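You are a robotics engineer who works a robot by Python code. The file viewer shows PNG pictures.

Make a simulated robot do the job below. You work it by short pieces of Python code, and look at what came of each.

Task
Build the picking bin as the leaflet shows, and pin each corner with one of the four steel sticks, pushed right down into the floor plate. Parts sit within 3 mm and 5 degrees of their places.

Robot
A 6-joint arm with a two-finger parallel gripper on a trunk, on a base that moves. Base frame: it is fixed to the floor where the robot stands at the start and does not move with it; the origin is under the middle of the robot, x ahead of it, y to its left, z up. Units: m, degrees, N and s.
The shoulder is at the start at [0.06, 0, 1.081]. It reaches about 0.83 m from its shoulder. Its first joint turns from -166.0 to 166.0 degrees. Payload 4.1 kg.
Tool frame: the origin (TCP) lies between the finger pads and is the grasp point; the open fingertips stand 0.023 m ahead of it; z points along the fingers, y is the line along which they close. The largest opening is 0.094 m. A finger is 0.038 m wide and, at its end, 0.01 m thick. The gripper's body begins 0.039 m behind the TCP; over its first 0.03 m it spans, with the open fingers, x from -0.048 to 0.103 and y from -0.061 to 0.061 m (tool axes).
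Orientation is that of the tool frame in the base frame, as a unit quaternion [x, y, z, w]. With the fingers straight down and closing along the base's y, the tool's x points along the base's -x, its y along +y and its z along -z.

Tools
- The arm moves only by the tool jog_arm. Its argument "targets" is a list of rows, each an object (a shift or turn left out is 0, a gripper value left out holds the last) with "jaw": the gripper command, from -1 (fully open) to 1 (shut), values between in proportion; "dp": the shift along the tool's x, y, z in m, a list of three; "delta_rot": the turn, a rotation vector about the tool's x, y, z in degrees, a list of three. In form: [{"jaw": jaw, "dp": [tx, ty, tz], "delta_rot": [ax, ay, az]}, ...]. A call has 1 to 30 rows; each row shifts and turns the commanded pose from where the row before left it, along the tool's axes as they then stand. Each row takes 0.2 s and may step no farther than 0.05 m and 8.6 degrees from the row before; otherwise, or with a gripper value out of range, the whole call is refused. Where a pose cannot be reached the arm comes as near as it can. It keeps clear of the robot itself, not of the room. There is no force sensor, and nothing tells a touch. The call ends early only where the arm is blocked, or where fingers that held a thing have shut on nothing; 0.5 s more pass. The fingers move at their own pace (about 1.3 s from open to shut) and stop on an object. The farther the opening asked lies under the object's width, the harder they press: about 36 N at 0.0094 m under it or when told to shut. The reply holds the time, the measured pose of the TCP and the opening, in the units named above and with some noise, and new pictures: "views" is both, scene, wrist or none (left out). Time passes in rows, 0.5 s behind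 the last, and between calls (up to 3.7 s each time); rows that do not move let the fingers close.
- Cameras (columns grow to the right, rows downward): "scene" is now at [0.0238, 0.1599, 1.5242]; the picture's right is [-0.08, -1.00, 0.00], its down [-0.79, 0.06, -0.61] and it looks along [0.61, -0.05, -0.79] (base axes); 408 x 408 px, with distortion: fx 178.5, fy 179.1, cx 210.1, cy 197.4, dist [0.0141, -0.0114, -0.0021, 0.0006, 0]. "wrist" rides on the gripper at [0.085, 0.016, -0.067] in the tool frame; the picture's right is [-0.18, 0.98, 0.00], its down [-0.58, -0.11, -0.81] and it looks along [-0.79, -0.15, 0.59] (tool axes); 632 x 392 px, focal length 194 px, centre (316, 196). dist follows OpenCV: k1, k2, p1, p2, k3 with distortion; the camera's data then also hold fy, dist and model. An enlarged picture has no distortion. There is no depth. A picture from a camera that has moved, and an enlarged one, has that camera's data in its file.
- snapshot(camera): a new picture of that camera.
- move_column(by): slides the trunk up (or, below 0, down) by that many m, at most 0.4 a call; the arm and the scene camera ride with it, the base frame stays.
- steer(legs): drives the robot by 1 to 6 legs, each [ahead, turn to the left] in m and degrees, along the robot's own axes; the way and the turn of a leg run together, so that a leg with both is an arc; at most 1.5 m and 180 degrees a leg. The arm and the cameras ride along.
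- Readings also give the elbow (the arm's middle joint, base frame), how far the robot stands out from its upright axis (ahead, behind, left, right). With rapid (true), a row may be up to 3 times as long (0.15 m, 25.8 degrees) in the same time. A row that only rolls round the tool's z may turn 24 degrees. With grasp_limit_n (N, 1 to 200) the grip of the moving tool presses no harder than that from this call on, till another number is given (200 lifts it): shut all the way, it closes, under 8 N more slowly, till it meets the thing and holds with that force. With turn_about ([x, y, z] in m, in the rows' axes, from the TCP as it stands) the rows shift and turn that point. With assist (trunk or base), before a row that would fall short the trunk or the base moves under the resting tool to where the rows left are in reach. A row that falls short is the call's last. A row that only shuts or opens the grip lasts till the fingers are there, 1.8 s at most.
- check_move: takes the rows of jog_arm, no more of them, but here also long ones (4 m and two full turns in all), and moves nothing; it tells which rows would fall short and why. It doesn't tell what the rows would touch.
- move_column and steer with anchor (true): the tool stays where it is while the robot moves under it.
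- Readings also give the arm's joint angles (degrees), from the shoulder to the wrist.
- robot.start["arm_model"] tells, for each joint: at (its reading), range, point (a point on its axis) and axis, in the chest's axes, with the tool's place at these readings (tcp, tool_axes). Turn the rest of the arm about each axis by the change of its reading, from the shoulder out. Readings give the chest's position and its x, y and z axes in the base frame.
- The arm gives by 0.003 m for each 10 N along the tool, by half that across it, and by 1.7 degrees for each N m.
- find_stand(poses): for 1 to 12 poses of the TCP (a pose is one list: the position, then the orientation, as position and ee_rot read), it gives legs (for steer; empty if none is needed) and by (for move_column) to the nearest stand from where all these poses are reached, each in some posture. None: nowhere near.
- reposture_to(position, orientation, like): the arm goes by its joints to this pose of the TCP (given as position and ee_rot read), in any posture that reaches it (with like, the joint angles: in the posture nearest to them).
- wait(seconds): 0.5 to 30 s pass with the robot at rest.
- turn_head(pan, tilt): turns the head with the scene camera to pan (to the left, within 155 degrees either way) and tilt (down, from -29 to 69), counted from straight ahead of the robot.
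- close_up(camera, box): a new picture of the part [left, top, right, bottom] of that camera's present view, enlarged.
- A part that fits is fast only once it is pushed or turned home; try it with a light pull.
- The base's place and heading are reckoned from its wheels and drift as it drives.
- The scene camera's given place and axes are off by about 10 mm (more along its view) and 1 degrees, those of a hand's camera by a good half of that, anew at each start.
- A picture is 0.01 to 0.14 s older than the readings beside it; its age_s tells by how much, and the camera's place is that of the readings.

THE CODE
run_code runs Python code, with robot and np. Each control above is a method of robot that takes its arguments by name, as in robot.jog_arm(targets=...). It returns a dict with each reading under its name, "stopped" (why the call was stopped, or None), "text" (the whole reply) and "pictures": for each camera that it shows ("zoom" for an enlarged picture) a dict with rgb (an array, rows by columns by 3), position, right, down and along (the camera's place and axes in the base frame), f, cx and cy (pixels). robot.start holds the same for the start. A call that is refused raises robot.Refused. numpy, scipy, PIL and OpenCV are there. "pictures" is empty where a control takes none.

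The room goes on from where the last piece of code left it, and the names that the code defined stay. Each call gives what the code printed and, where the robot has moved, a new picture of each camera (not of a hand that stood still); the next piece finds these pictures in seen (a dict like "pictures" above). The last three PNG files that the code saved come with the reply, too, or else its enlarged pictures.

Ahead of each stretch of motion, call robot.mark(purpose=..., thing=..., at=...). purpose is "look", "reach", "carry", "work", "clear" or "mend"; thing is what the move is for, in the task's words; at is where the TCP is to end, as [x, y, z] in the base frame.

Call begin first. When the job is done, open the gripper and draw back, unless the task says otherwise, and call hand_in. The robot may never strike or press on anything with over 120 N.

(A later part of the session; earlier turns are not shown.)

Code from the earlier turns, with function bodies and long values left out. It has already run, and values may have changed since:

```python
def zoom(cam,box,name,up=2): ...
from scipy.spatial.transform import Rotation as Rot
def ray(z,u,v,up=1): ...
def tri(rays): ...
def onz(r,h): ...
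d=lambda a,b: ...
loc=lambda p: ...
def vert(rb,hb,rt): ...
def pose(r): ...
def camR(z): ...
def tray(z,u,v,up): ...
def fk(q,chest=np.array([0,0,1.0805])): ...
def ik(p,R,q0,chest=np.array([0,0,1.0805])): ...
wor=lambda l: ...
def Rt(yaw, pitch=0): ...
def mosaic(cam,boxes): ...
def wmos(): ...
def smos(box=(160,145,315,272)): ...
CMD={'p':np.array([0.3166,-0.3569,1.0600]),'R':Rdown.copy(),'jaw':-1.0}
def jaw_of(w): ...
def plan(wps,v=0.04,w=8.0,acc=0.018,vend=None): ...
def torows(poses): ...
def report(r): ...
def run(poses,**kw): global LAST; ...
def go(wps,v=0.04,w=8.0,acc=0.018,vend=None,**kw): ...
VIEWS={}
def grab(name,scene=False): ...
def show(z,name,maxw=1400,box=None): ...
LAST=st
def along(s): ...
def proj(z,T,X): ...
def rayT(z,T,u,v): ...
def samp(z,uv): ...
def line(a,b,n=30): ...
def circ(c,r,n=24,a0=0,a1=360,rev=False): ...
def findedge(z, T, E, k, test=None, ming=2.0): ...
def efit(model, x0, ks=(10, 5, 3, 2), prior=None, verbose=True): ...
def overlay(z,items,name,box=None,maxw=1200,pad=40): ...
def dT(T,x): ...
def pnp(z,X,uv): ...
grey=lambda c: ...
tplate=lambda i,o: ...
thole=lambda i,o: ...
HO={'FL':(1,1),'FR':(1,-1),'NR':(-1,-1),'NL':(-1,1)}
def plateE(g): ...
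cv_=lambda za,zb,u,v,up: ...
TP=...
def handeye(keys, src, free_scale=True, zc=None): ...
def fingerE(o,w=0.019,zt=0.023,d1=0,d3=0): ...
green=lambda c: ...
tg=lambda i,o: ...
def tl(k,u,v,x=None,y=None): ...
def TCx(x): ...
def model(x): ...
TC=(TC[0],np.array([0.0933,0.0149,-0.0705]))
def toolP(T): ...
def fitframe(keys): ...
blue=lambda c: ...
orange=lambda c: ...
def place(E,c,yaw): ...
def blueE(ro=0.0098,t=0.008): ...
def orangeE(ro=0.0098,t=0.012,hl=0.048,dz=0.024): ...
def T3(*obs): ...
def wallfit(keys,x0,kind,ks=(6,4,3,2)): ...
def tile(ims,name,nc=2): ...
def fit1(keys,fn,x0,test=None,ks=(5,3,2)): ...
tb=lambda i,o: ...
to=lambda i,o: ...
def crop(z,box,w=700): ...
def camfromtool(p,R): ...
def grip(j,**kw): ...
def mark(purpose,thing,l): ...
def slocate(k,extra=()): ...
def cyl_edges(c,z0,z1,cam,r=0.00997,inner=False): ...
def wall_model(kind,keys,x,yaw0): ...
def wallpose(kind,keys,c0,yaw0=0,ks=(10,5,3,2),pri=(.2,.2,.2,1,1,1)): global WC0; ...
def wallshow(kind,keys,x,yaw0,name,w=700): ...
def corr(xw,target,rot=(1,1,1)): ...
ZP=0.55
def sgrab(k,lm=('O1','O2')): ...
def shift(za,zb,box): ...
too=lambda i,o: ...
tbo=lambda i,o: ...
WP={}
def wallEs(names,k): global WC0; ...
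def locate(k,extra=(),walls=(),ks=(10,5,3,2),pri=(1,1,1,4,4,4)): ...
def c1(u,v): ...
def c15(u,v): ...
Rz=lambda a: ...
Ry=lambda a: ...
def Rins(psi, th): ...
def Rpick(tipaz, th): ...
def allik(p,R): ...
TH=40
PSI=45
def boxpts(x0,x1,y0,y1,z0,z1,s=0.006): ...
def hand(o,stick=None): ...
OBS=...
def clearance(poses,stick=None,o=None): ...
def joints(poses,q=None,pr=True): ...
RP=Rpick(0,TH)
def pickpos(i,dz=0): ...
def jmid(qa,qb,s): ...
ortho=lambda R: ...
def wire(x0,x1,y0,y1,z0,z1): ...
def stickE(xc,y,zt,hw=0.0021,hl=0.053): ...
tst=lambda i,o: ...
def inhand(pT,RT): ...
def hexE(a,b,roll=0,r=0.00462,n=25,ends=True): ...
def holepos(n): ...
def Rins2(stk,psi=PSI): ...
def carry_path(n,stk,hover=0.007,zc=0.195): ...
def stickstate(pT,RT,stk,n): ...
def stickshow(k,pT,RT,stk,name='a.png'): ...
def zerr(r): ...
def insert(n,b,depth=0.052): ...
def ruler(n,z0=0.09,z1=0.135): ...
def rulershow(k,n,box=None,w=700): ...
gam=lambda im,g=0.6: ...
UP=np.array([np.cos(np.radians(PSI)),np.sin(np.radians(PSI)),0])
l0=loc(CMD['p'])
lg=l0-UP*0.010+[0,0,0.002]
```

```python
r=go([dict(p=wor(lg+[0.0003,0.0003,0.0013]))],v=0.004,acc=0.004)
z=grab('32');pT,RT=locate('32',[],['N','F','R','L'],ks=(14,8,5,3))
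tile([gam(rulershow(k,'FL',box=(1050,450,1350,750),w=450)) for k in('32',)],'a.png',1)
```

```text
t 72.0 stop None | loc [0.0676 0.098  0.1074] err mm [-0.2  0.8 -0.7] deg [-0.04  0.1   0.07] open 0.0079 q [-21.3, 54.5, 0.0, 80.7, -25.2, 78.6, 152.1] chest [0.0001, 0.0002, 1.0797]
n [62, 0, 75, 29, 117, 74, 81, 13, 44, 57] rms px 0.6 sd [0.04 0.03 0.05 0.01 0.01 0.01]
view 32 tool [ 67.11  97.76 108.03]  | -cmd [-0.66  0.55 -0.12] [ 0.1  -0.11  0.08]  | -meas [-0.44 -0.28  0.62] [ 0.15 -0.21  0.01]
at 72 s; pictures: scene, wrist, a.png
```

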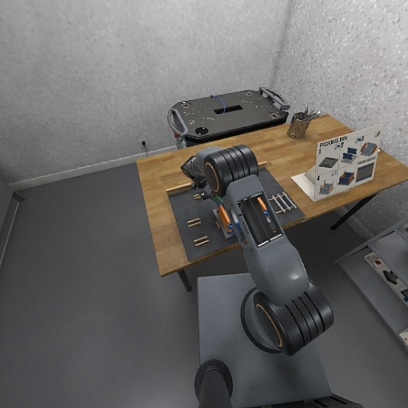

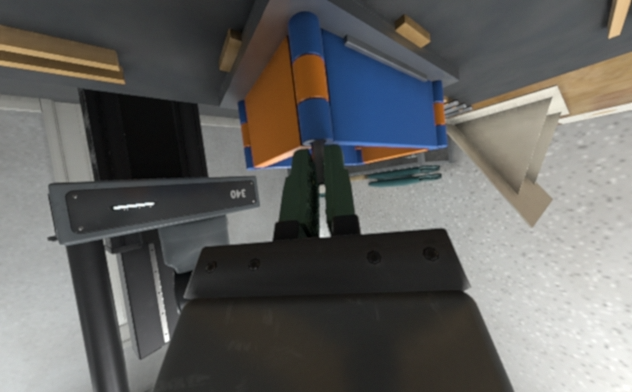

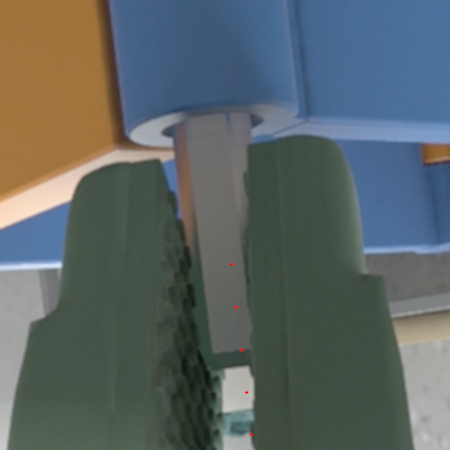

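```python
r=go([dict(p=wor(lg+[0.0003,0.0,-0.0025]))],v=0.003,acc=0.004)
def addstick(n):
    sx,sy=HO[n];OBS['s'+n]=(sx*.06-.0047,sx*.06+.0047,sy*.09-.0047,sy*.09+.0047,0,.101)
addstick('FL')
mark('clear','first steel stick',lg+[0,0,0.05])
r=grip(jaw_of(0.024))
def return_path(i,hover=0.0,zc=0.17):
    l0=loc(CMD['p']);A=np.array([l0[0],l0[1],zc]);pk=pickpos(i)+[0.0005,0,0.0008];Bq=pk+[0,0,0.125]
    qa,_=ik(wor(A),CMD['R'],LAST['joint angles']);qb,_=ik(wor(pk+[0,0,0.09]),RP,[40,50,0,110,105,44,20])
    wp=[dict(p=wor(l0+[0,0,0.03]),v=0.02),dict(p=wor(A),R=ortho(jmid(qa,qb,0.04)),blend=0.02)]+[dict(p=wor(A+(Bq-A)*s),R=ortho(jmid(qa,qb,0.04+0.9*s)),blend=0.03) for s in(0.33,0.67,1)]+[dict(p=wor(pk+[0,0,0.07]),R=RP,jaw=jaw_of(0.024)),dict(p=wor(pk+[0,0,0.025]),v=0.025),dict(p=wor(pk+[0,0,hover]),v=0.01)]
    return plan(wp,acc=0.012,w=8.4)
path=return_path(1);joints(path);clearance(path);print(robot.check_move(targets=torows(path[:30]))['text'])
z=grab('33');pT,RT=locate('33',[],['N','F','R','L'],ks=(14,8,5,3))
tile([gam(rulershow(k,'FL',box=(1050,450,1350,750),w=400)) for k in('33',)],'a.png',1)
```

```text
t 72.7 stop None | loc [0.068  0.0973 0.1058] err mm [0.3 0.3 1.5] deg [0.07 0.24 0.11] open 0.0079 q [-21.2, 55.0, 0.0, 80.2, -25.2, 78.8, 152.0] chest [-0.0002, 0.0001, 1.08]
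t 73.7 stop None | loc [0.0674 0.0979 0.1042] err mm [-0.4  1.  -0.1] deg [-0.04  0.25  0.2 ] open 0.0239 q [-21.3, 55.2, 0.0, 80.2, -25.3, 78.6, 152.2] chest [0.0002, 0.0002, 1.0798]
[[-21, 55, 80, -25, 79, 152], [-21, 52, 81, -25, 81, 151], [-16, 46, 82, -16, 82, 141], [-7, 43, 86, -4, 77, 128], [3, 43, 86, 8, 77, 113], [12, 42, 90, 19, 73, 101], [21, 41, 95, 32, 67, 88], [30, 42, 98, 47, 65, 74], [36, 39, 104, 59, 55, 65], [41, 38, 110, 78, 47, 50], [41, 45, 113, 102, 41, 29], [41, 52, 110, 107, 42, 23], [41, 55, 108, 108, 43, 21]]
rows 25 max step [ 4.9  4.   3.5 12.6  5.4 10.7] end [ 41.  57. 108. 109.  43.  20.]
clear: [(('fing', 'mat'), np.float64(3.3), 25), (('fing', 'sFL'), np.float64(4.7), 1), (('fing', 'kFL'), np.float64(7.7), 1), (('fing', 'L'), np.float64(12.6), 1), (('fing', 'F'), np.float64(13.9), 1), (('body', 'mat'), np.float64(19.4), 25), (('body', 'plate'), np.float64(36.5), 25)]
every row is in reach
n [62, 0, 65, 34, 93, 73, 77, 15, 31, 53] rms px 0.59 sd [0.05 0.03 0.05 0.01 0.01 0.01]
view 33 tool [ 67.73  98.09 103.93]  | -cmd [-0.04  1.18 -0.42] [0.05 0.03 0.07]  | -meas [ 0.34  0.22 -0.29] [ 0.09 -0.22 -0.13]
at 74 s; pictures: scene, wrist, a.png
```

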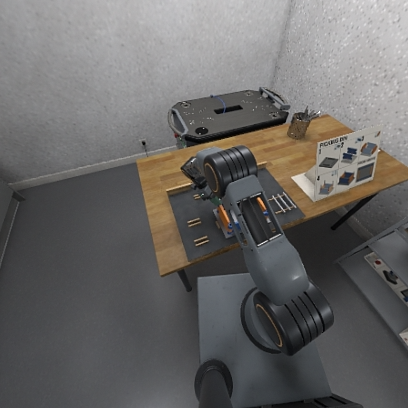

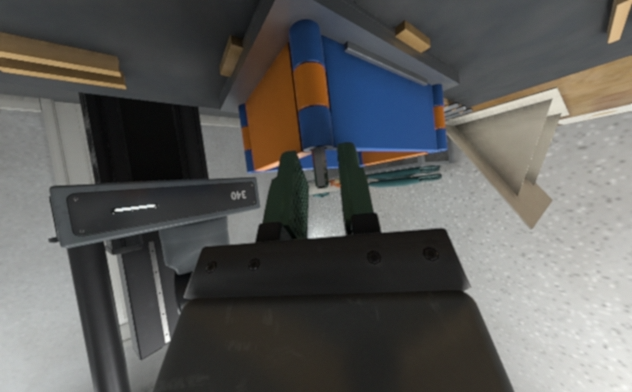

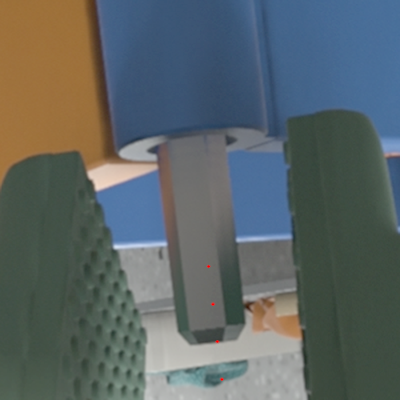

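```python
mark('reach','second steel stick',pickpos(1))
r=run(path)
def rewalls(k):
    for n,c in(('N',-60),('F',60)): WP[n]=('b',wallpose('b',[k],[c,0,ZP],pri=(.2,.2,50,50,50,1),ks=(4,3,2)),0)
    for n,c in(('L',90),('R',-90)): WP[n]=('o',wallpose('o',[k],[0,c,ZP],yaw0=90,pri=(.2,.2,50,50,50,1),ks=(4,3,2)),90)
z=grab('34',scene=True);slocate('s34',[]);rewalls('s34')
pT,RT=locate('34',['S1','S2','S3'],['N','F','R'],ks=(14,8,5,3))
print('low corner',(pT+RT@[-0.019,0,0.023])*1000)
tile([overlay(z,[(TP['34'],E) for E,_ in z['Es']],None,box=(800,100,1900,1000),maxw=650),crop(VIEWS['s34'],(290,240,700,580),650)],'a.png')
```

```text
t 79.2 stop None | loc [-0.0327 -0.2069  0.0184] err mm [ 0.5  1.  -0.7] deg [ 0.03  0.28 -0.06] open 0.0239 q [40.5, 56.5, 0.0, 107.5, 108.8, 42.8, 20.1] chest [-0.0, 0.0001, 1.0799]
scene s34 [ 0.001  0.002  0.     0.001 -0.002 -0.001]
n [140, 82] rms px 0.24 sd [0.02 0.03 0.   0.   0.   0.01]
WALL b [-59.77   0.08   0.55   0.     0.    -0.19]
n [136, 35] rms px 0.21 sd [0.02 0.03 0.   0.   0.   0.02]
WALL b [60.5   0.13  0.55  0.    0.    0.04]
n [78, 63] rms px 0.21 sd [0.04 0.02 0.   0.   0.   0.03]
WALL o [ 0.19 90.1   0.55  0.    0.    0.24]
n [80, 42] rms px 0.34 sd [0.07 0.04 0.01 0.01 0.01 0.07]
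WALL o [ -0.1  -89.87   0.55  -0.     0.    -0.05]
n [47, 0, 60, 57, 60, 17, 40, 0, 25, 81, 65] rms px 0.56 sd [0.05 0.04 0.02 0.01 0.01 0.01]
view 34 tool [ -32.77 -206.99   19.08]  | -cmd [ 0.44  0.93 -0.06] [0.14 0.15 0.02]  | -meas [-0.1  -0.05  0.66] [ 0.11 -0.13  0.08]
low corner [ -27.437  -206.9143  -10.2756]
at 79 s; pictures: scene, wrist, a.png
```

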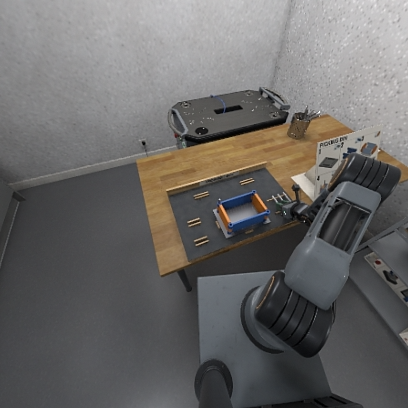

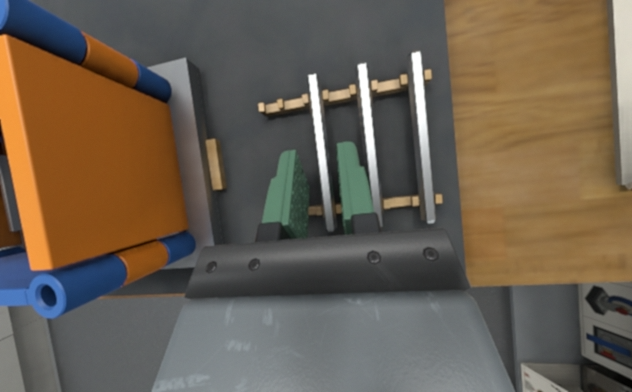

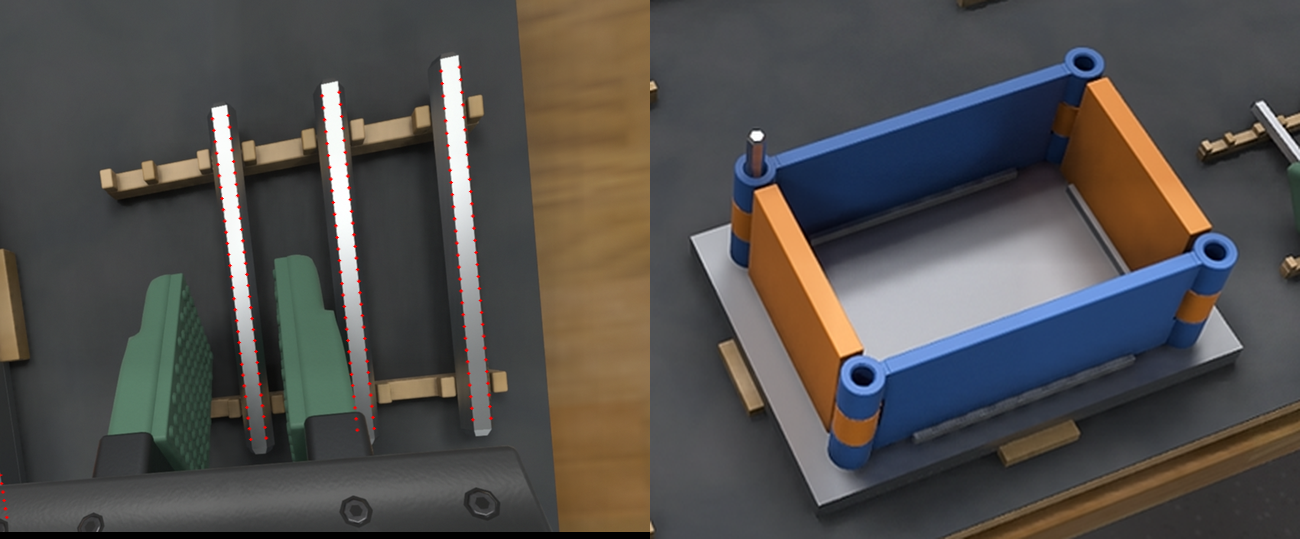

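```python
r=grip(1.0);assert 0.006<r['opening']<0.0095
z=grab('35');pT,RT=locate('35',['S2','S3'],['N','F','R'],ks=(14,8,5,3))
STK=inhand(pT,RT);print(STK)
path,ph=carry_path('NL',STK);joints(path);clearance(path,STK);ck=robot.check_move(targets=torows(path[:30]))['text'];print(ck)
assert ck.startswith('every')
tile([overlay(z,[(TC,hexE(*STK))],None,box=(1050,230,1350,600),maxw=500)],'a.png',1)
```

```text
t 80.1 stop None | loc [-0.0326 -0.2072  0.0184] err mm [ 0.6  0.8 -0.7] deg [ 0.06  0.13 -0.15] open 0.008 q [40.5, 56.5, 0.0, 107.5, 109.0, 42.8, 20.0] chest [0.0001, -0.0001, 1.0799]
n [48, 0, 60, 60, 17, 42, 0, 23, 78, 66] rms px 0.58 sd [0.06 0.06 0.03 0.01 0.02 0.01]
view 35 tool [ -32.82 -207.28   18.83]  | -cmd [ 0.39  0.64 -0.31] [ 0.14  0.14 -0.07]  | -meas [-0.19 -0.13  0.41] [0.08 0.01 0.09]
(array([-0.0339,  0.    , -0.007 ]), array([0.037 , 0.    , 0.0771]))
[[40, 56, 108, 109, 43, 20], [41, 52, 110, 107, 42, 23], [42, 45, 108, 85, 44, 42], [41, 38, 103, 59, 54, 66], [35, 35, 101, 42, 62, 80], [29, 34, 100, 30, 71, 89], [19, 30, 103, 17, 70, 102], [8, 30, 104, 5, 73, 114], [-3, 27, 108, -6, 71, 128], [-15, 27, 110, -17, 72, 145], [-23, 29, 111, -24, 75, 155], [-23, 32, 111, -25, 73, 157]]
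rows 23 max step [ 6.   4.1  2.8 14.4  5.2 13.5] end [-23.  33. 111. -25.  72. 157.]
clear: [(('stick', 'kNL'), np.float64(6.9), 23), (('fing', 'mat'), np.float64(7.9), 1), (('stick', 'L'), np.float64(11.7), 23), (('stick', 'N'), np.float64(12.2), 23), (('stick', 'mat'), np.float64(15.8), 1), (('body', 'mat'), np.float64(24.1), 1), (('body', 'plate'), np.float64(39.3), 1)]
every row is in reach
at 80 s; pictures: scene, wrist, a.png
```

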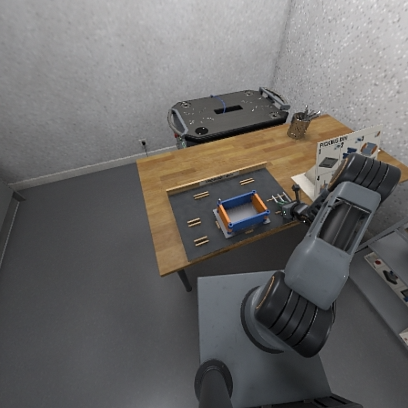

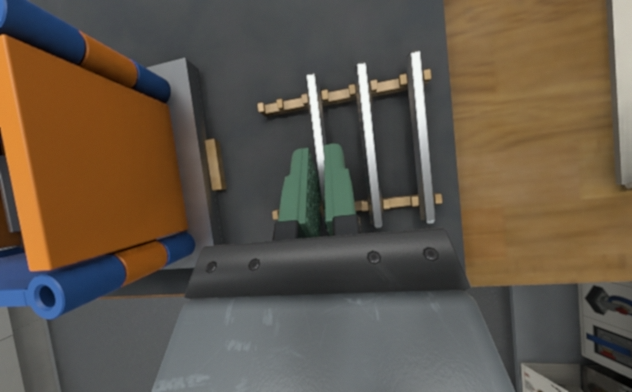

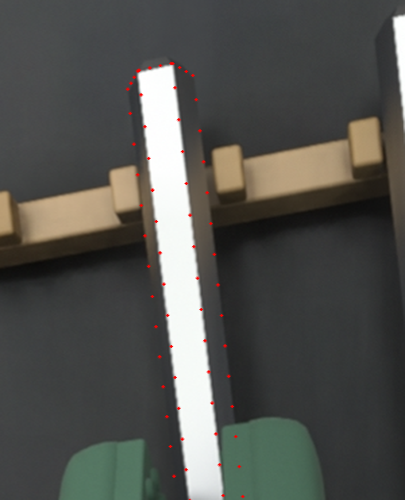

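```python
mark('carry','second steel stick',ph-[0,0,0.058])
r=run(path)
z=grab('36',scene=True);slocate('s36',[])
pT,RT=locate('36',[],['N','F','R','L'],ks=(14,8,5,3))
a,b=stickstate(pT,RT,STK,'NL')
stickshow('36',pT,RT,STK)
```

```text
t 85.2 stop None | loc [-0.0464  0.1051  0.1637] err mm [-2.1 -0.1  0.4] deg [0.1  0.08 0.04] open 0.008 q [-23.5, 32.4, 0.0, 111.2, -24.7, 71.6, 157.1] chest [-0.0, 0.0001, 1.0799]
scene s36 [ 0.011 -0.001 -0.006  0.004 -0.006 -0.004]
n [0, 0, 140, 26, 46, 3, 78, 7, 40, 5] rms px 0.41 sd [0.07 0.02 0.05 0.01 0.01 0.01]
view 36 tool [-45.66 105.53 163.96]  | -cmd [-1.35  0.3   0.59] [ 0.14  0.   -0.08]  | -meas [0.75 0.4  0.24] [ 0.04 -0.08 -0.11]
tip-hole [-1.37  0.52  7.56] top-hole [ -1.36   0.25 117.56]
at 85 s; pictures: scene, wrist, a.png
```

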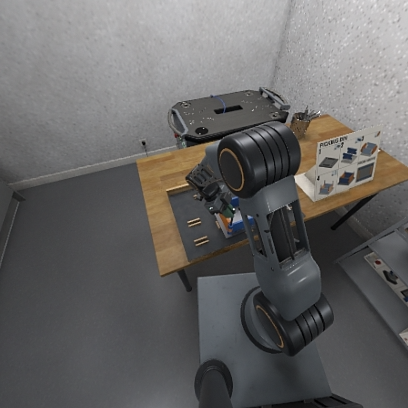

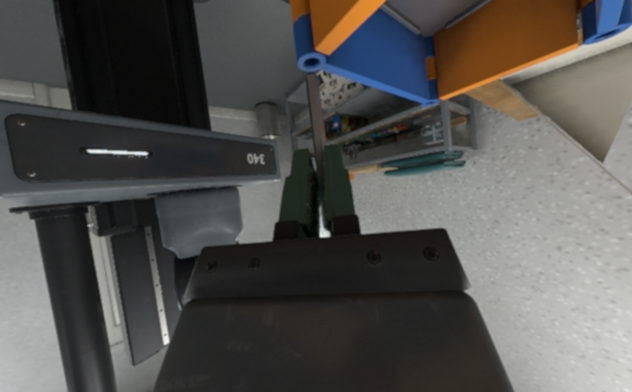

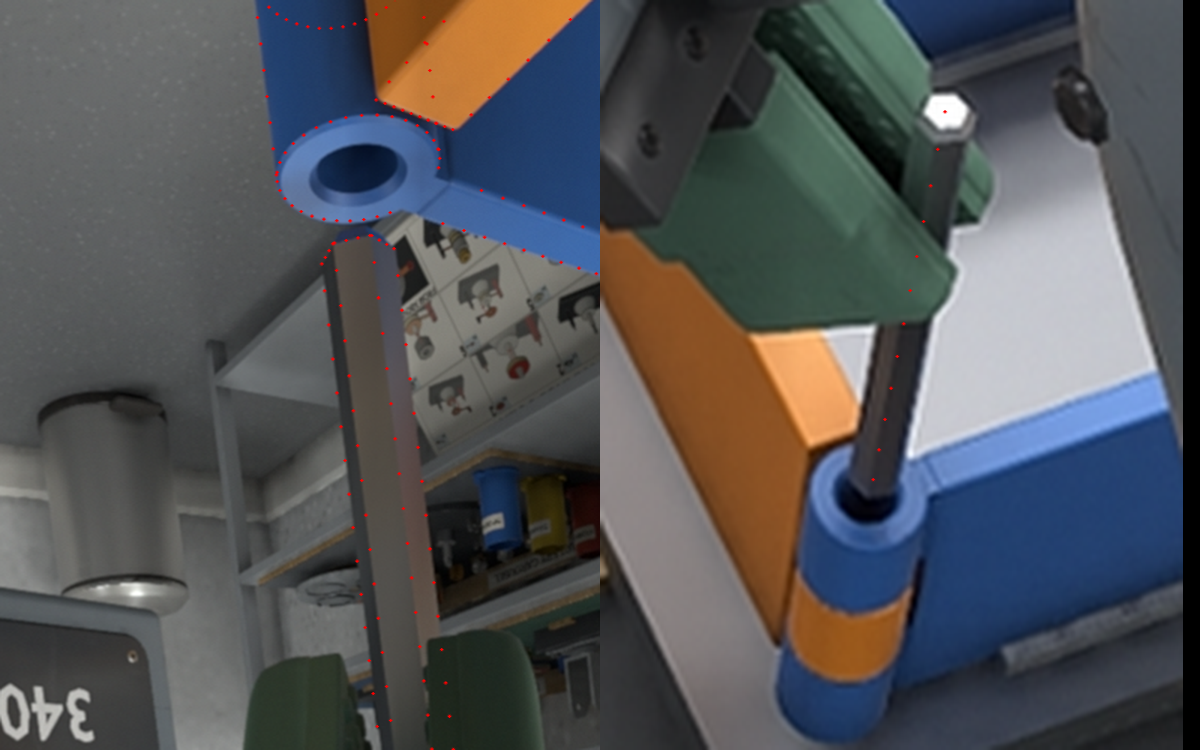

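```python
def insert(n,b,stk,gain=0.8):
    u=(stk[1]-stk[0])/np.linalg.norm(stk[1]-stk[0]);depth=(stk[1]-np.array([0.019,0,0.023]))@u-0.0027
    l0=loc(CMD['p']);hp=holepos(n);nom=np.array([HO[n][0]*0.06,HO[n][1]*0.09,hp[2]]);e0=zerr(LAST)
    b=b.copy();b[:2]=hp[:2]+gain*(b-hp)[:2]
    at=lambda dep,s:wor(l0+(hp+(nom-hp)*s-[0,0,dep])-b)
    r=go([dict(p=at(-0.003,0),blend=0.001),dict(p=at(0.007,0.1))],v=0.004,acc=0.004)
    if r['stopped'] or zerr(r)-e0>2.5: print('HELD UP');return False
    r=go([dict(p=at(0.032,0.5))],v=0.008,acc=0.005)
    if r['stopped'] or zerr(r)-e0>2.5: print('HELD UP');return False
    r=go([dict(p=at(depth,0.7))],v=0.008,acc=0.005)
    if r['stopped'] or zerr(r)-e0>2.5: print('HELD UP');return False
    return True
ok=insert('NL',b,STK)
if ok: r=grip(jaw_of(0.018))
z=grab('37',scene=True);slocate('s37',[])
pT,RT=locate('37',[],['N','F','R','L'],ks=(14,8,5,3))
tile([gam(rulershow('37','NL',box=(1000,450,1400,850),w=500)),rulershow('s37','NL',w=500)],'a.png')
```

```text
t 86.6 stop None | loc [-0.0439  0.1062  0.1492] err mm [-0.6  1.4  0.4] deg [0.1  0.08 0.04] open 0.008 q [-23.4, 34.6, 0.0, 110.7, -25.0, 70.1, 157.8] chest [0.0001, 0.0002, 1.0799]
t 87.9 stop None | loc [-0.0445  0.1051  0.1235] err mm [-1.1  0.3 -0.3] deg [0.1  0.08 0.04] open 0.008 q [-23.5, 38.2, 0.0, 110.4, -25.5, 67.1, 159.4] chest [0.0001, 0.0002, 1.0799]
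t 89.0 stop None | loc [-0.0445  0.1043  0.1057] err mm [-0.9 -0.4  0.2] deg [ 0.18  0.21 -0.02] open 0.008 q [-23.3, 40.9, 0.0, 109.7, -25.9, 65.2, 160.2] chest [0.0001, 0.0002, 1.0799]
t 89.8 stop None | loc [-0.0444  0.1044  0.1057] err mm [-0.8 -0.3  0.2] deg [ 0.24 -0.03 -0.03] open 0.0178 q [-23.3, 40.9, 0.0, 109.7, -25.9, 65.2, 160.2] chest [0.0001, 0.0002, 1.0799]
scene s37 [-0.007 -0.004  0.002 -0.001  0.008  0.003]
n [18, 0, 101, 33, 82, 4, 78, 3, 57, 21] rms px 0.57 sd [0.03 0.02 0.02 0.01 0.01 0.01]
view 37 tool [-43.73 104.82 105.58]  | -cmd [-0.14  0.06  0.06] [ 0.21  0.11 -0.08]  | -meas [ 0.69  0.39 -0.14] [-0.03  0.14 -0.05]
at 90 s; pictures: scene, wrist, a.png
```

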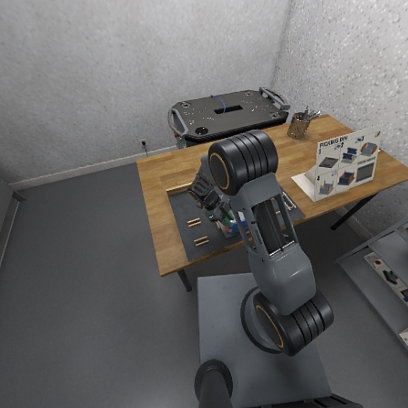

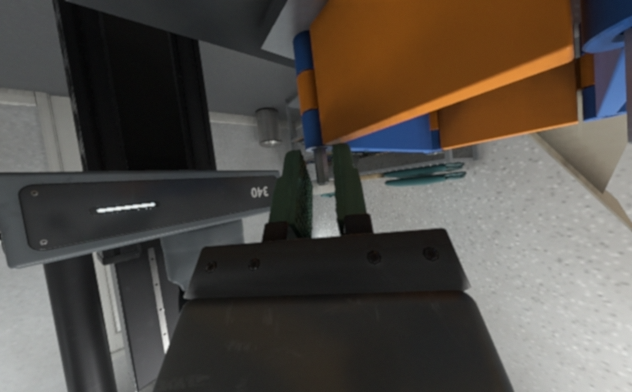

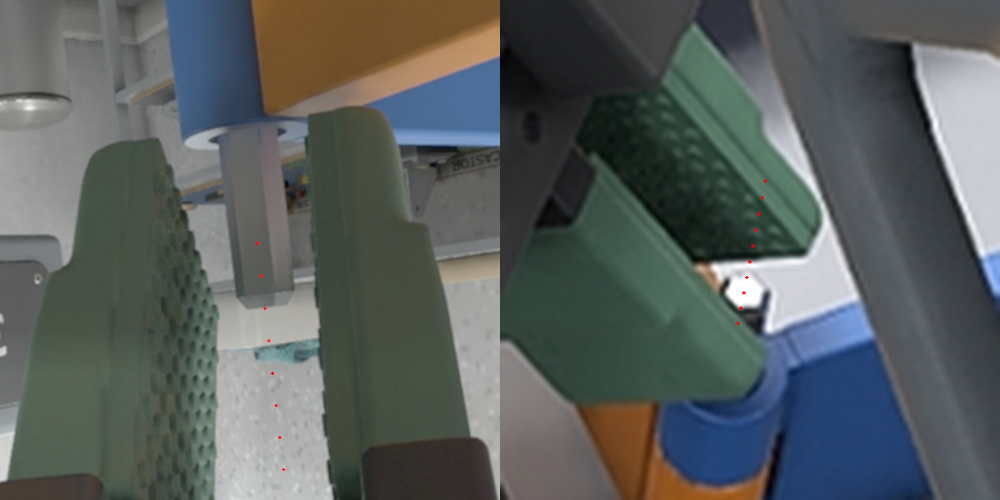

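```python
def press_home(name):
    l0=loc(CMD['p']);lg=l0-UP*0.008+[0,0,0.001]
    mark('work',name,lg)
    go([dict(p=wor(lg))],v=0.008,acc=0.012)
    r=grip(1.0);z0=loc(pose(r)[0])[2]
    r=go([dict(p=wor(lg-UP*0.0008-[0,0,0.004]))],v=0.003,acc=0.005);print('went down by',(z0-loc(pose(r)[0])[2])*1000)
    mark('clear',name,lg+[0,0,0.05])
    r=run([(wor(lg-[0,0,0.0008]),CMD['R'],1.0),(wor(lg-[0,0,0.0008]),CMD['R'],jaw_of(0.024))])
    return r
r=press_home('second steel stick');addstick('NL');assert r['opening']>0.02
path=return_path(2);joints(path,pr=False);clearance(path);ck=robot.check_move(targets=torows(path[:30]))['text'];print(ck)
z=grab('38');pT,RT=locate('38',[],['N','F','R','L'],ks=(14,8,5,3))
tile([gam(rulershow('38','NL',box=(1050,450,1350,750),w=400))],'a.png',1)
```

```text
t 90.6 stop None | loc [-0.0502  0.0996  0.1075] err mm [-0.9  0.5  1. ] deg [ 0.24 -0.03 -0.03] open 0.0178 q [-22.7, 40.0, 0.0, 111.3, -26.5, 64.5, 160.2] chest [0.0001, 0.0001, 1.0799]
t 91.6 stop None | loc [-0.0501  0.0998  0.1074] err mm [-0.9  0.7  0.9] deg [ 0.24 -0.03 -0.03] open 0.0078 q [-22.7, 40.0, 0.0, 111.3, -26.5, 64.6, 160.3] chest [0.0001, 0.0002, 1.0799]
t 92.2 stop None | loc [-0.0504  0.0997  0.1073] err mm [-0.6  1.1  4.8] deg [-0.03  0.01 -0.08] open 0.0078 q [-22.8, 40.1, 0.0, 111.2, -26.6, 64.5, 160.5] chest [-0.0004, 0.0001, 1.0802]
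went down by 0.09999999999998899
t 93.1 stop None | loc [-0.0504  0.0994  0.1056] err mm [-1.2  0.3 -0.1] deg [-0.04  0.05 -0.02] open 0.0235 q [-22.8, 40.2, 0.0, 111.2, -26.6, 64.6, 160.6] chest [0.0001, 0.0002, 1.0798]
rows 24 max step [ 6.3  3.8  2.9 12.8  4.7 11.3] end [ 43.  59. 101. 102.  43.  26.]
clear: [(('fing', 'mat'), np.float64(3.3), 24), (('fing', 'sNL'), np.float64(4.2), 1), (('fing', 'L'), np.float64(7.1), 1), (('fing', 'kNL'), np.float64(10.2), 1), (('fing', 'N'), np.float64(17.3), 1), (('body', 'mat'), np.float64(19.4), 24), (('body', 'sFL'), np.float64(32.8), 1)]
every row is in reach
n [14, 0, 99, 33, 38, 3, 79, 10, 61, 16] rms px 0.56 sd [0.02 0.02 0.02 0.01 0.01 0.01]
view 38 tool [-49.84  99.93 105.93]  | -cmd [-0.59  0.83  0.21] [-0.09  0.04 -0.02]  | -meas [0.57 0.5  0.31] [-0.05 -0.01 -0.  ]
at 93 s; pictures: scene, wrist, a.png
```

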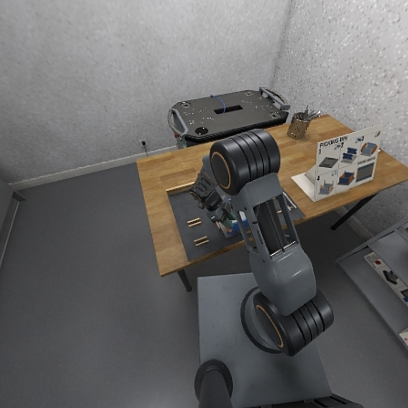

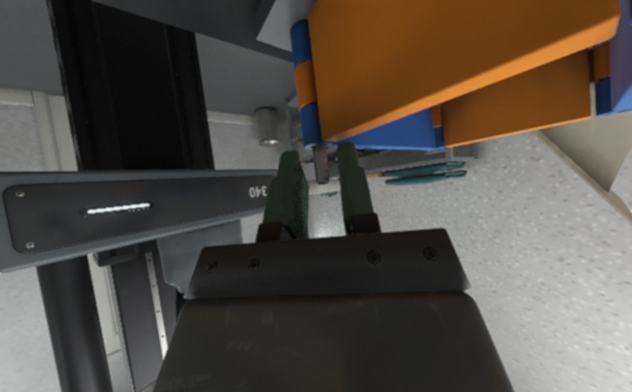

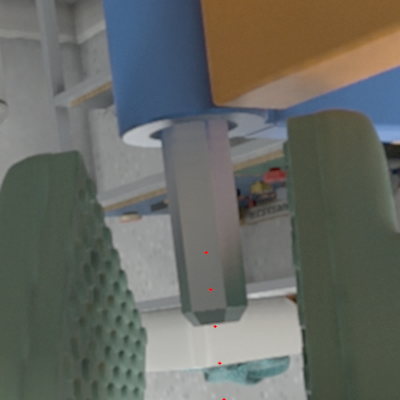

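```python
mark('reach','third steel stick',pickpos(2))
r=run(path)
z=grab('39',scene=True);slocate('s39',[]);rewalls('s39')
pT,RT=locate('39',['S2','S3'],['N','F','R'],ks=(14,8,5,3))
print('low corner',(pT+RT@[-0.019,0,0.023])*1000)
tile([overlay(z,[(TP['39'],E) for E,_ in z['Es']],None,box=(0,100,1600,1100),maxw=750),crop(VIEWS['s39'],(290,240,700,580),550)],'a.png')
```

```text
t 98.3 stop None | loc [-0.0348 -0.2403  0.0176] err mm [-1.6  0.6 -1.5] deg [0.15 0.01 0.14] open 0.0235 q [43.0, 58.7, 0.0, 101.2, 101.9, 42.6, 26.2] chest [0.0001, 0.0001, 1.0799]
scene s39 [-0.002  0.    -0.003 -0.002  0.    -0.001]
n [136, 82] rms px 0.24 sd [0.02 0.03 0.   0.   0.   0.01]
WALL b [-59.73  -0.1    0.55   0.     0.    -0.21]
n [136, 33] rms px 0.2 sd [0.02 0.03 0.   0.   0.   0.02]
WALL b [60.52  0.13  0.55  0.    0.    0.04]
n [78, 60] rms px 0.19 sd [0.03 0.02 0.   0.   0.   0.02]
WALL o [ 0.44 90.12  0.55  0.    0.    0.16]
n [79, 42] rms px 0.34 sd [0.07 0.04 0.01 0.01 0.01 0.07]
WALL o [ -0.12 -89.88   0.55  -0.     0.    -0.04]
n [55, 0, 60, 58, 1, 41, 0, 25, 19, 67] rms px 0.44 sd [0.06 0.05 0.05 0.01 0.02 0.01]
view 39 tool [ -34.04 -240.24   18.61]  | -cmd [-0.83  0.65 -0.53] [0.11 0.06 0.12]  | -meas [0.8  0.08 0.99] [-0.04  0.05 -0.02]
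low corner [ -28.6622 -240.1735  -10.735 ]
at 98 s; pictures: scene, wrist, a.png
```

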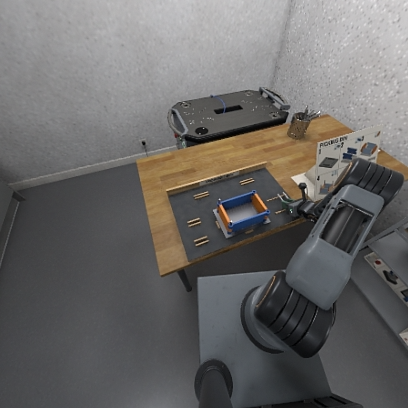

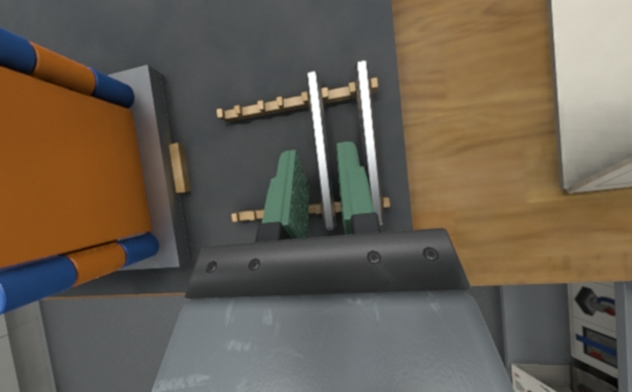

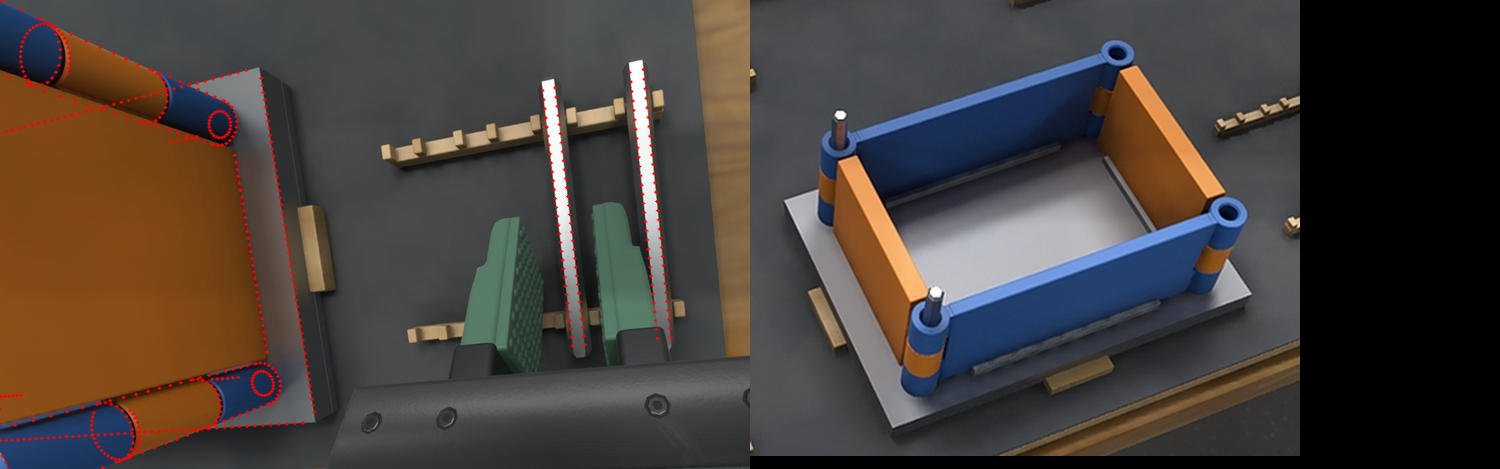

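```python
r=grip(1.0);assert 0.006<r['opening']<0.0095
z=grab('40');pT,RT=locate('40',['S3'],['N','F','R'],ks=(14,8,5,3))
STK=inhand(pT,RT);print(STK)
path,ph=carry_path('NR',STK);joints(path,pr=False);clearance(path,STK);ck=robot.check_move(targets=torows(path[:30]))['text'];print(ck)
clearance(path+[(wor(ph-[0,0,0.058]),path[-1][1],1.0)])
tile([overlay(z,[(TC,hexE(*STK))],None,box=(1050,230,1350,600),maxw=400)],'a.png',1)
```

```text
t 99.3 stop None | loc [-0.0349 -0.2405  0.0175] err mm [-1.7  0.4 -1.6] deg [0.15 0.01 0.14] open 0.008 q [43.0, 58.7, 0.0, 101.2, 101.9, 42.6, 26.2] chest [0.0001, -0.0, 1.0799]
n [55, 0, 60, 1, 40, 0, 24, 19, 68] rms px 0.47 sd [0.07 0.08 0.06 0.02 0.03 0.02]
view 40 tool [ -34.07 -240.35   18.58]  | -cmd [-0.86  0.54 -0.56] [0.1  0.07 0.07]  | -meas [0.82 0.16 1.06] [-0.05  0.06 -0.07]
(array([-0.0329,  0.    , -0.0062]), array([0.0379, 0.    , 0.078 ]))
rows 22 max step [ 4.1  4.2  3.9 13.4  5.  12.3] end [  0.  34. 107. -39.  66. 143.]
clear: [(('stick', 'kNR'), np.float64(6.9), 22), (('fing', 'mat'), np.float64(7.8), 1), (('stick', 'R'), np.float64(12.2), 22), (('stick', 'N'), np.float64(12.3), 22), (('stick', 'mat'), np.float64(15.9), 1), (('body', 'mat'), np.float64(23.9), 1), (('cam', 'F'), np.float64(58.3), 22)]
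every row is in reach
clear: [(('cam', 'F'), np.float64(0.7), 23), (('fing', 'R'), np.float64(3.2), 23), (('fing', 'N'), np.float64(3.2), 23), (('fing', 'kNR'), np.float64(7.8), 23), (('fing', 'mat'), np.float64(7.8), 1), (('body', 'mat'), np.float64(23.9), 1), (('body', 'R'), np.float64(43.6), 23)]
at 99 s; pictures: scene, wrist, a.png
```

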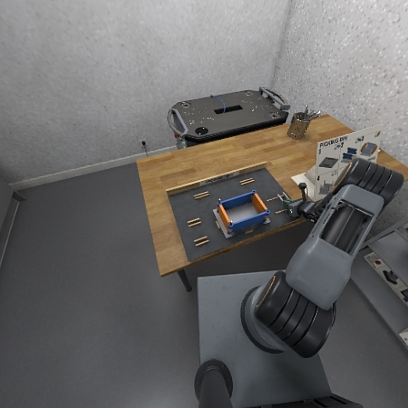

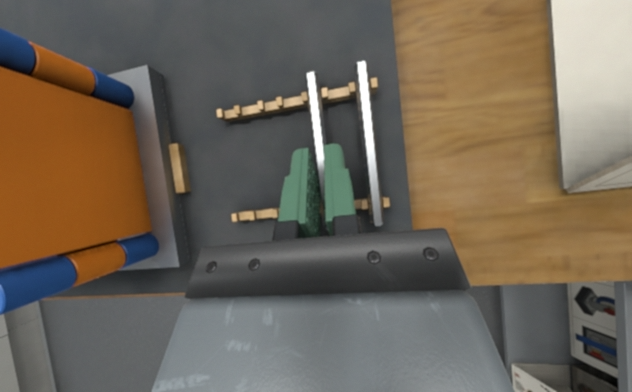

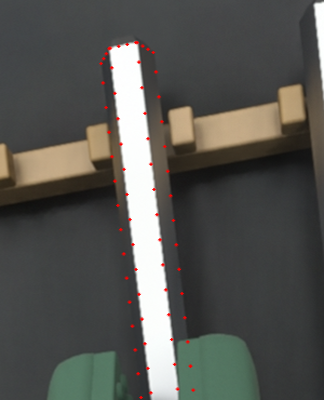

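```python
PSI=62;UP=np.array([np.cos(np.radians(PSI)),np.sin(np.radians(PSI)),0])
def Rins2(stk):
    R=Rins(PSI,TH);u=R@(stk[1]-stk[0]);u/=np.linalg.norm(u);ax=np.cross(u,[0,0,-1.]);return Rot.from_rotvec(ax).as_matrix()@R
path,ph=carry_path('NR',STK);joints(path,pr=False);ck=robot.check_move(targets=torows(path+[(wor(ph-[0,0,0.058]),path[-1][1],1.0)]))['text'];print(ck)
clearance(path+[(wor(ph-[0,0,0.058]),path[-1][1],1.0)]);clearance(path,STK)
assert ck.startswith('every')
mark('carry','third steel stick',ph-[0,0,0.058])
r=run(path)
z=grab('41',scene=True);slocate('s41',[])
pT,RT=locate('41',[],['N','F','R','L'],ks=(14,8,5,3))
a,b=stickstate(pT,RT,STK,'NR')
stickshow('41',pT,RT,STK)
```

```text
rows 22 max step [ 4.2  4.3  4.6 14.3  4.7 12.6] end [ -2.  30. 116. -49.  57. 139.]
every row is in reach
clear: [(('fing', 'N'), np.float64(3.2), 23), (('fing', 'R'), np.float64(6.1), 23), (('fing', 'kNR'), np.float64(7.1), 23), (('fing', 'mat'), np.float64(7.9), 1), (('cam', 'F'), np.float64(17.8), 23), (('body', 'mat'), np.float64(24.0), 1), (('cam', 'L'), np.float64(35.8), 23)]
clear: [(('stick', 'kNR'), np.float64(6.9), 22), (('fing', 'mat'), np.float64(7.9), 1), (('stick', 'R'), np.float64(12.2), 22), (('stick', 'N'), np.float64(12.3), 22), (('stick', 'mat'), np.float64(16.0), 1), (('body', 'mat'), np.float64(24.0), 1), (('fing', 'N'), np.float64(61.2), 22)]
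t 104.1 stop None | loc [-0.0506 -0.0712  0.1636] err mm [-0.5  0.2 -1. ] deg [0.14 0.25 0.26] open 0.008 q [-1.5, 29.8, 0.0, 115.9, -48.7, 56.6, 138.3] chest [0.0002, 0.0001, 1.0799]
scene s41 [-0.007  0.    -0.004 -0.007  0.002 -0.001]
n [0, 0, 53, 6, 0, 0, 44, 0, 0, 0] rms px 0.5 sd [0.2  0.22 0.12 0.05 0.06 0.07]
view 41 tool [-51.66 -72.7  163.34]  | -cmd [-1.55 -1.29 -1.28] [0.27 0.18 0.22]  | -meas [-1.09 -1.51 -0.28] [ 0.14 -0.06 -0.03]
tip-hole [-1.75 -0.93  5.67] top-hole [ -1.39  -1.46 115.66]
at 104 s; pictures: scene, wrist, a.png
```

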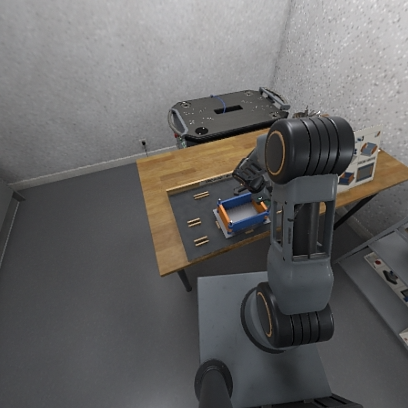

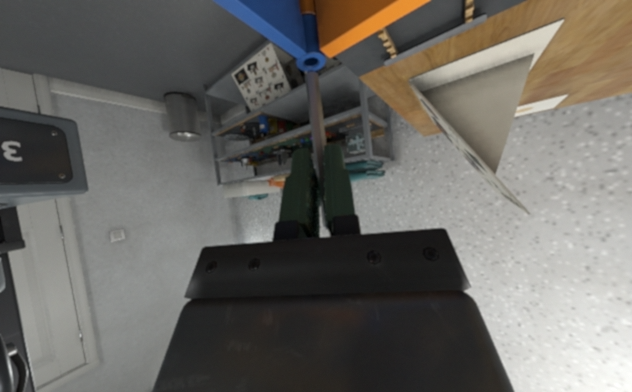

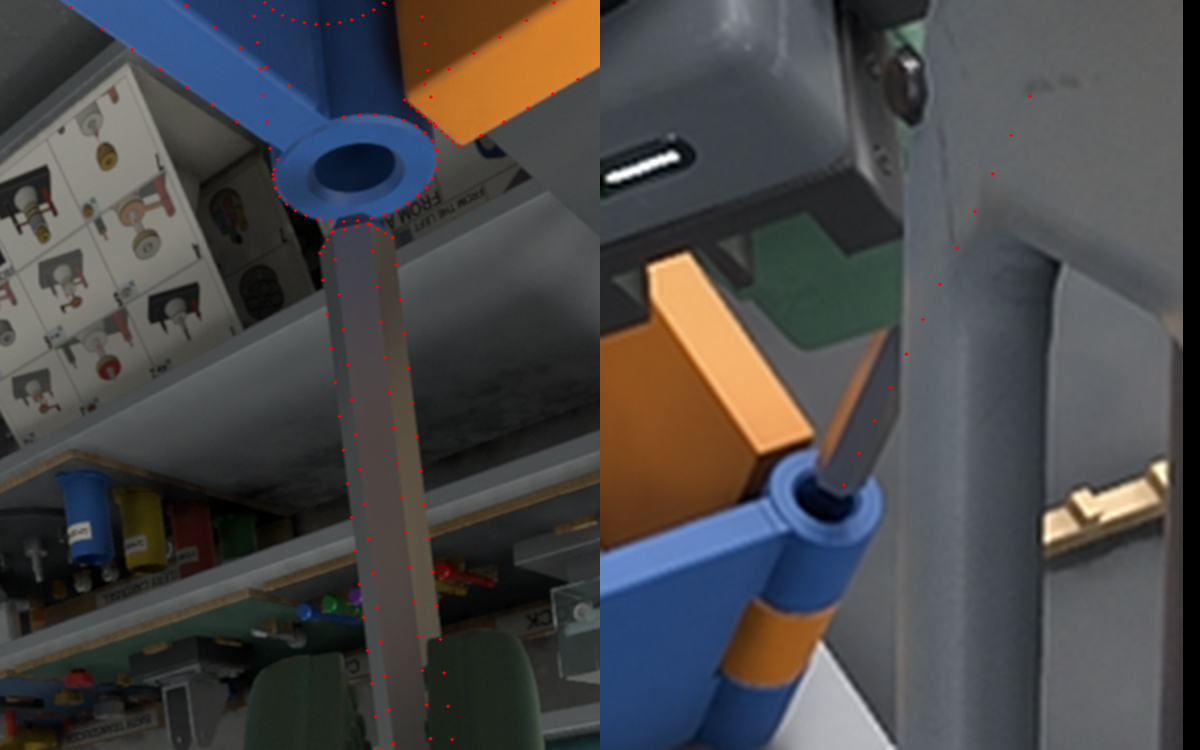

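```python
def stick_sil(stk,cam_tool,s0=0.55,s1=0.97,r=0.0045):
    a,b=stk;u=(b-a)/np.linalg.norm(b-a);e1=np.array([0,1.,0]);e2=np.cross(e1,u)
    dirs=[np.cos(np.radians(60*i))*e1+np.sin(np.radians(60*i))*e2 for i in range(6)]
    nn=np.cross(u,b-cam_tool);i=int(np.argmax([dd@nn for dd in dirs]))
    return np.concatenate([line(a+(b-a)*s0+sg*r*dirs[i],a+(b-a)*s1+sg*r*dirs[i],40) for sg in(1,-1)])
def locate2(k,stk,s0=0.55,s1=0.97):
    z=VIEWS[k];T0=camfromtool(*z['meas']);Es=z['Es'];p0_,R0_=toolP(T0);Esil=stick_sil(stk,R0_.T@(TP['s'+k][1]-p0_),s0,s1)
    def model(x):
        T=dT(T0,x);p,R=toolP(T)
        return [(z,T,E,te) for E,te in Es]+[(VIEWS['s'+k],TP['s'+k],Esil@R.T+p,None)]*3
    x=efit(model,np.zeros(6),ks=(5,3,2),prior=lambda x:x*np.array([2,2,2,15,15,15]));TP[k]=dT(T0,x);p,R=toolP(TP[k])
    print('tool',(p*1000).round(2),'-meas',((p-loc(z['meas'][0]))*1000).round(2),'-cmd',((p-loc(z['cmd'][0]))*1000).round(2))
    u,v=proj(VIEWS['s'+k],TP['s'+k],p+R@(stk[0]*0.15+stk[1]*0.85))
    tile([overlay(z,[(TC,hexE(*stk))]+[(TP[k],E) for E,_ in Es[2:]],None,box=(1030,140,1290,400),maxw=550),overlay(VIEWS['s'+k],[(TP['s'+k],Esil[::3]@R.T+p)],None,box=(u-40,v-40,u+40,v+40),maxw=550)],'a.png')
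    return p,R
pT,RT=locate2('41',STK,0.74,0.97);a,b=stickstate(pT,RT,STK,'NR')
```

```text
n [0, 0, 52, 6, 0, 0, 43, 0, 0, 0, 80, 80, 80] rms px 0.36 sd [0.05 0.05 0.05 0.02 0.02 0.02]
tool [-50.74 -71.22 164.17] -meas [-0.17 -0.03  0.55] -cmd [-0.63  0.18 -0.45]
tip-hole [-0.96  0.29  6.57] top-hole [ -0.42   0.09 116.57]
at 104 s; pictures: a.png
```

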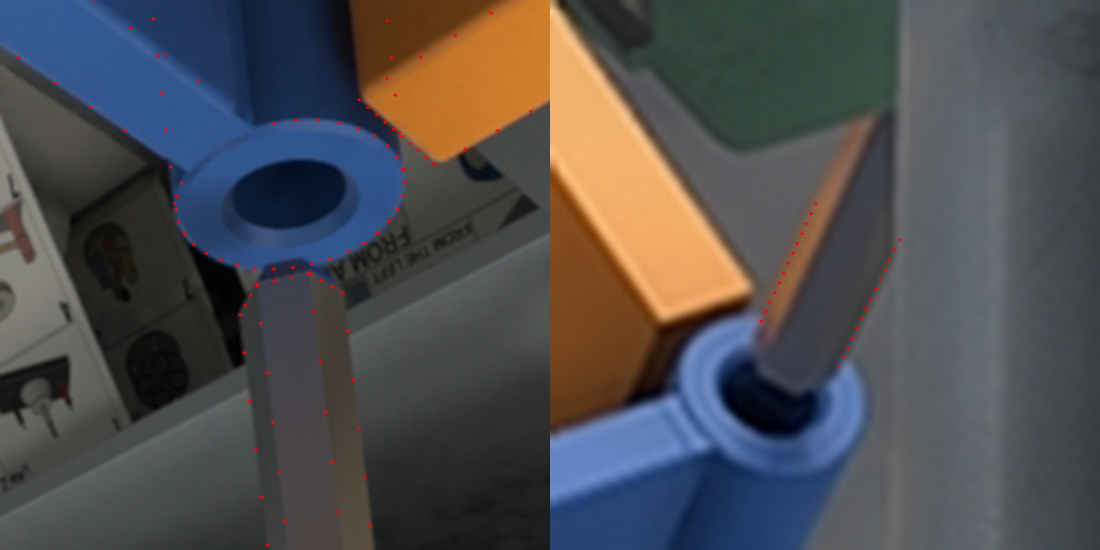

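```python
ok=insert('NR',b,STK)
if ok: r=grip(jaw_of(0.018))
z=grab('42',scene=True);slocate('s42',[])
pT,RT=locate('42',[],['N','F','R','L'],ks=(14,8,5,3),pri=(3,3,3,15,15,15))
tile([gam(rulershow('42','NR',box=(1000,450,1400,850),w=450)),rulershow('s42','NR',w=450)],'a.png')
```

```text
t 105.3 stop None | loc [-0.0488 -0.0711  0.1514] err mm [0.6 0.5 0.4] deg [0.24 0.29 0.23] open 0.008 q [-1.6, 31.9, 0.0, 115.5, -49.5, 55.5, 139.9] chest [0.0001, 0.0001, 1.0799]
t 106.6 stop None | loc [-0.0492 -0.0713  0.125 ] err mm [ 0.1  0.3 -1. ] deg [0.29 0.43 0.17] open 0.008 q [-1.6, 35.7, 0.0, 115.1, -51.3, 53.4, 143.0] chest [0.0002, 0.0001, 1.0799]
t 107.9 stop None | loc [-0.0498 -0.0727  0.107 ] err mm [-0.5 -1.1  0.5] deg [0.24 0.29 0.23] open 0.008 q [-1.3, 38.5, 0.0, 114.7, -52.9, 51.7, 145.3] chest [0.0001, 0.0002, 1.0799]
t 108.6 stop None | loc [-0.0499 -0.0727  0.1065] err mm [-0.6 -1.1  0. ] deg [ 0.2  -0.    0.16] open 0.0179 q [-1.3, 38.5, 0.0, 114.8, -53.2, 51.5, 145.8] chest [0.0001, 0.0001, 1.0799]
scene s42 [ 0.006 -0.01  -0.014 -0.     0.     0.   ]
n [0, 0, 52, 1, 16, 0, 67, 8, 0, 0] rms px 0.79 sd [0.11 0.11 0.04 0.03 0.04 0.02]
view 42 tool [-49.67 -72.62 106.25]  | -cmd [-0.37 -1.06 -0.26] [ 0.25 -0.07  0.17]  | -meas [ 0.19  0.04 -0.27] [ 0.05 -0.06  0.01]
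at 109 s; pictures: scene, wrist, a.png
```

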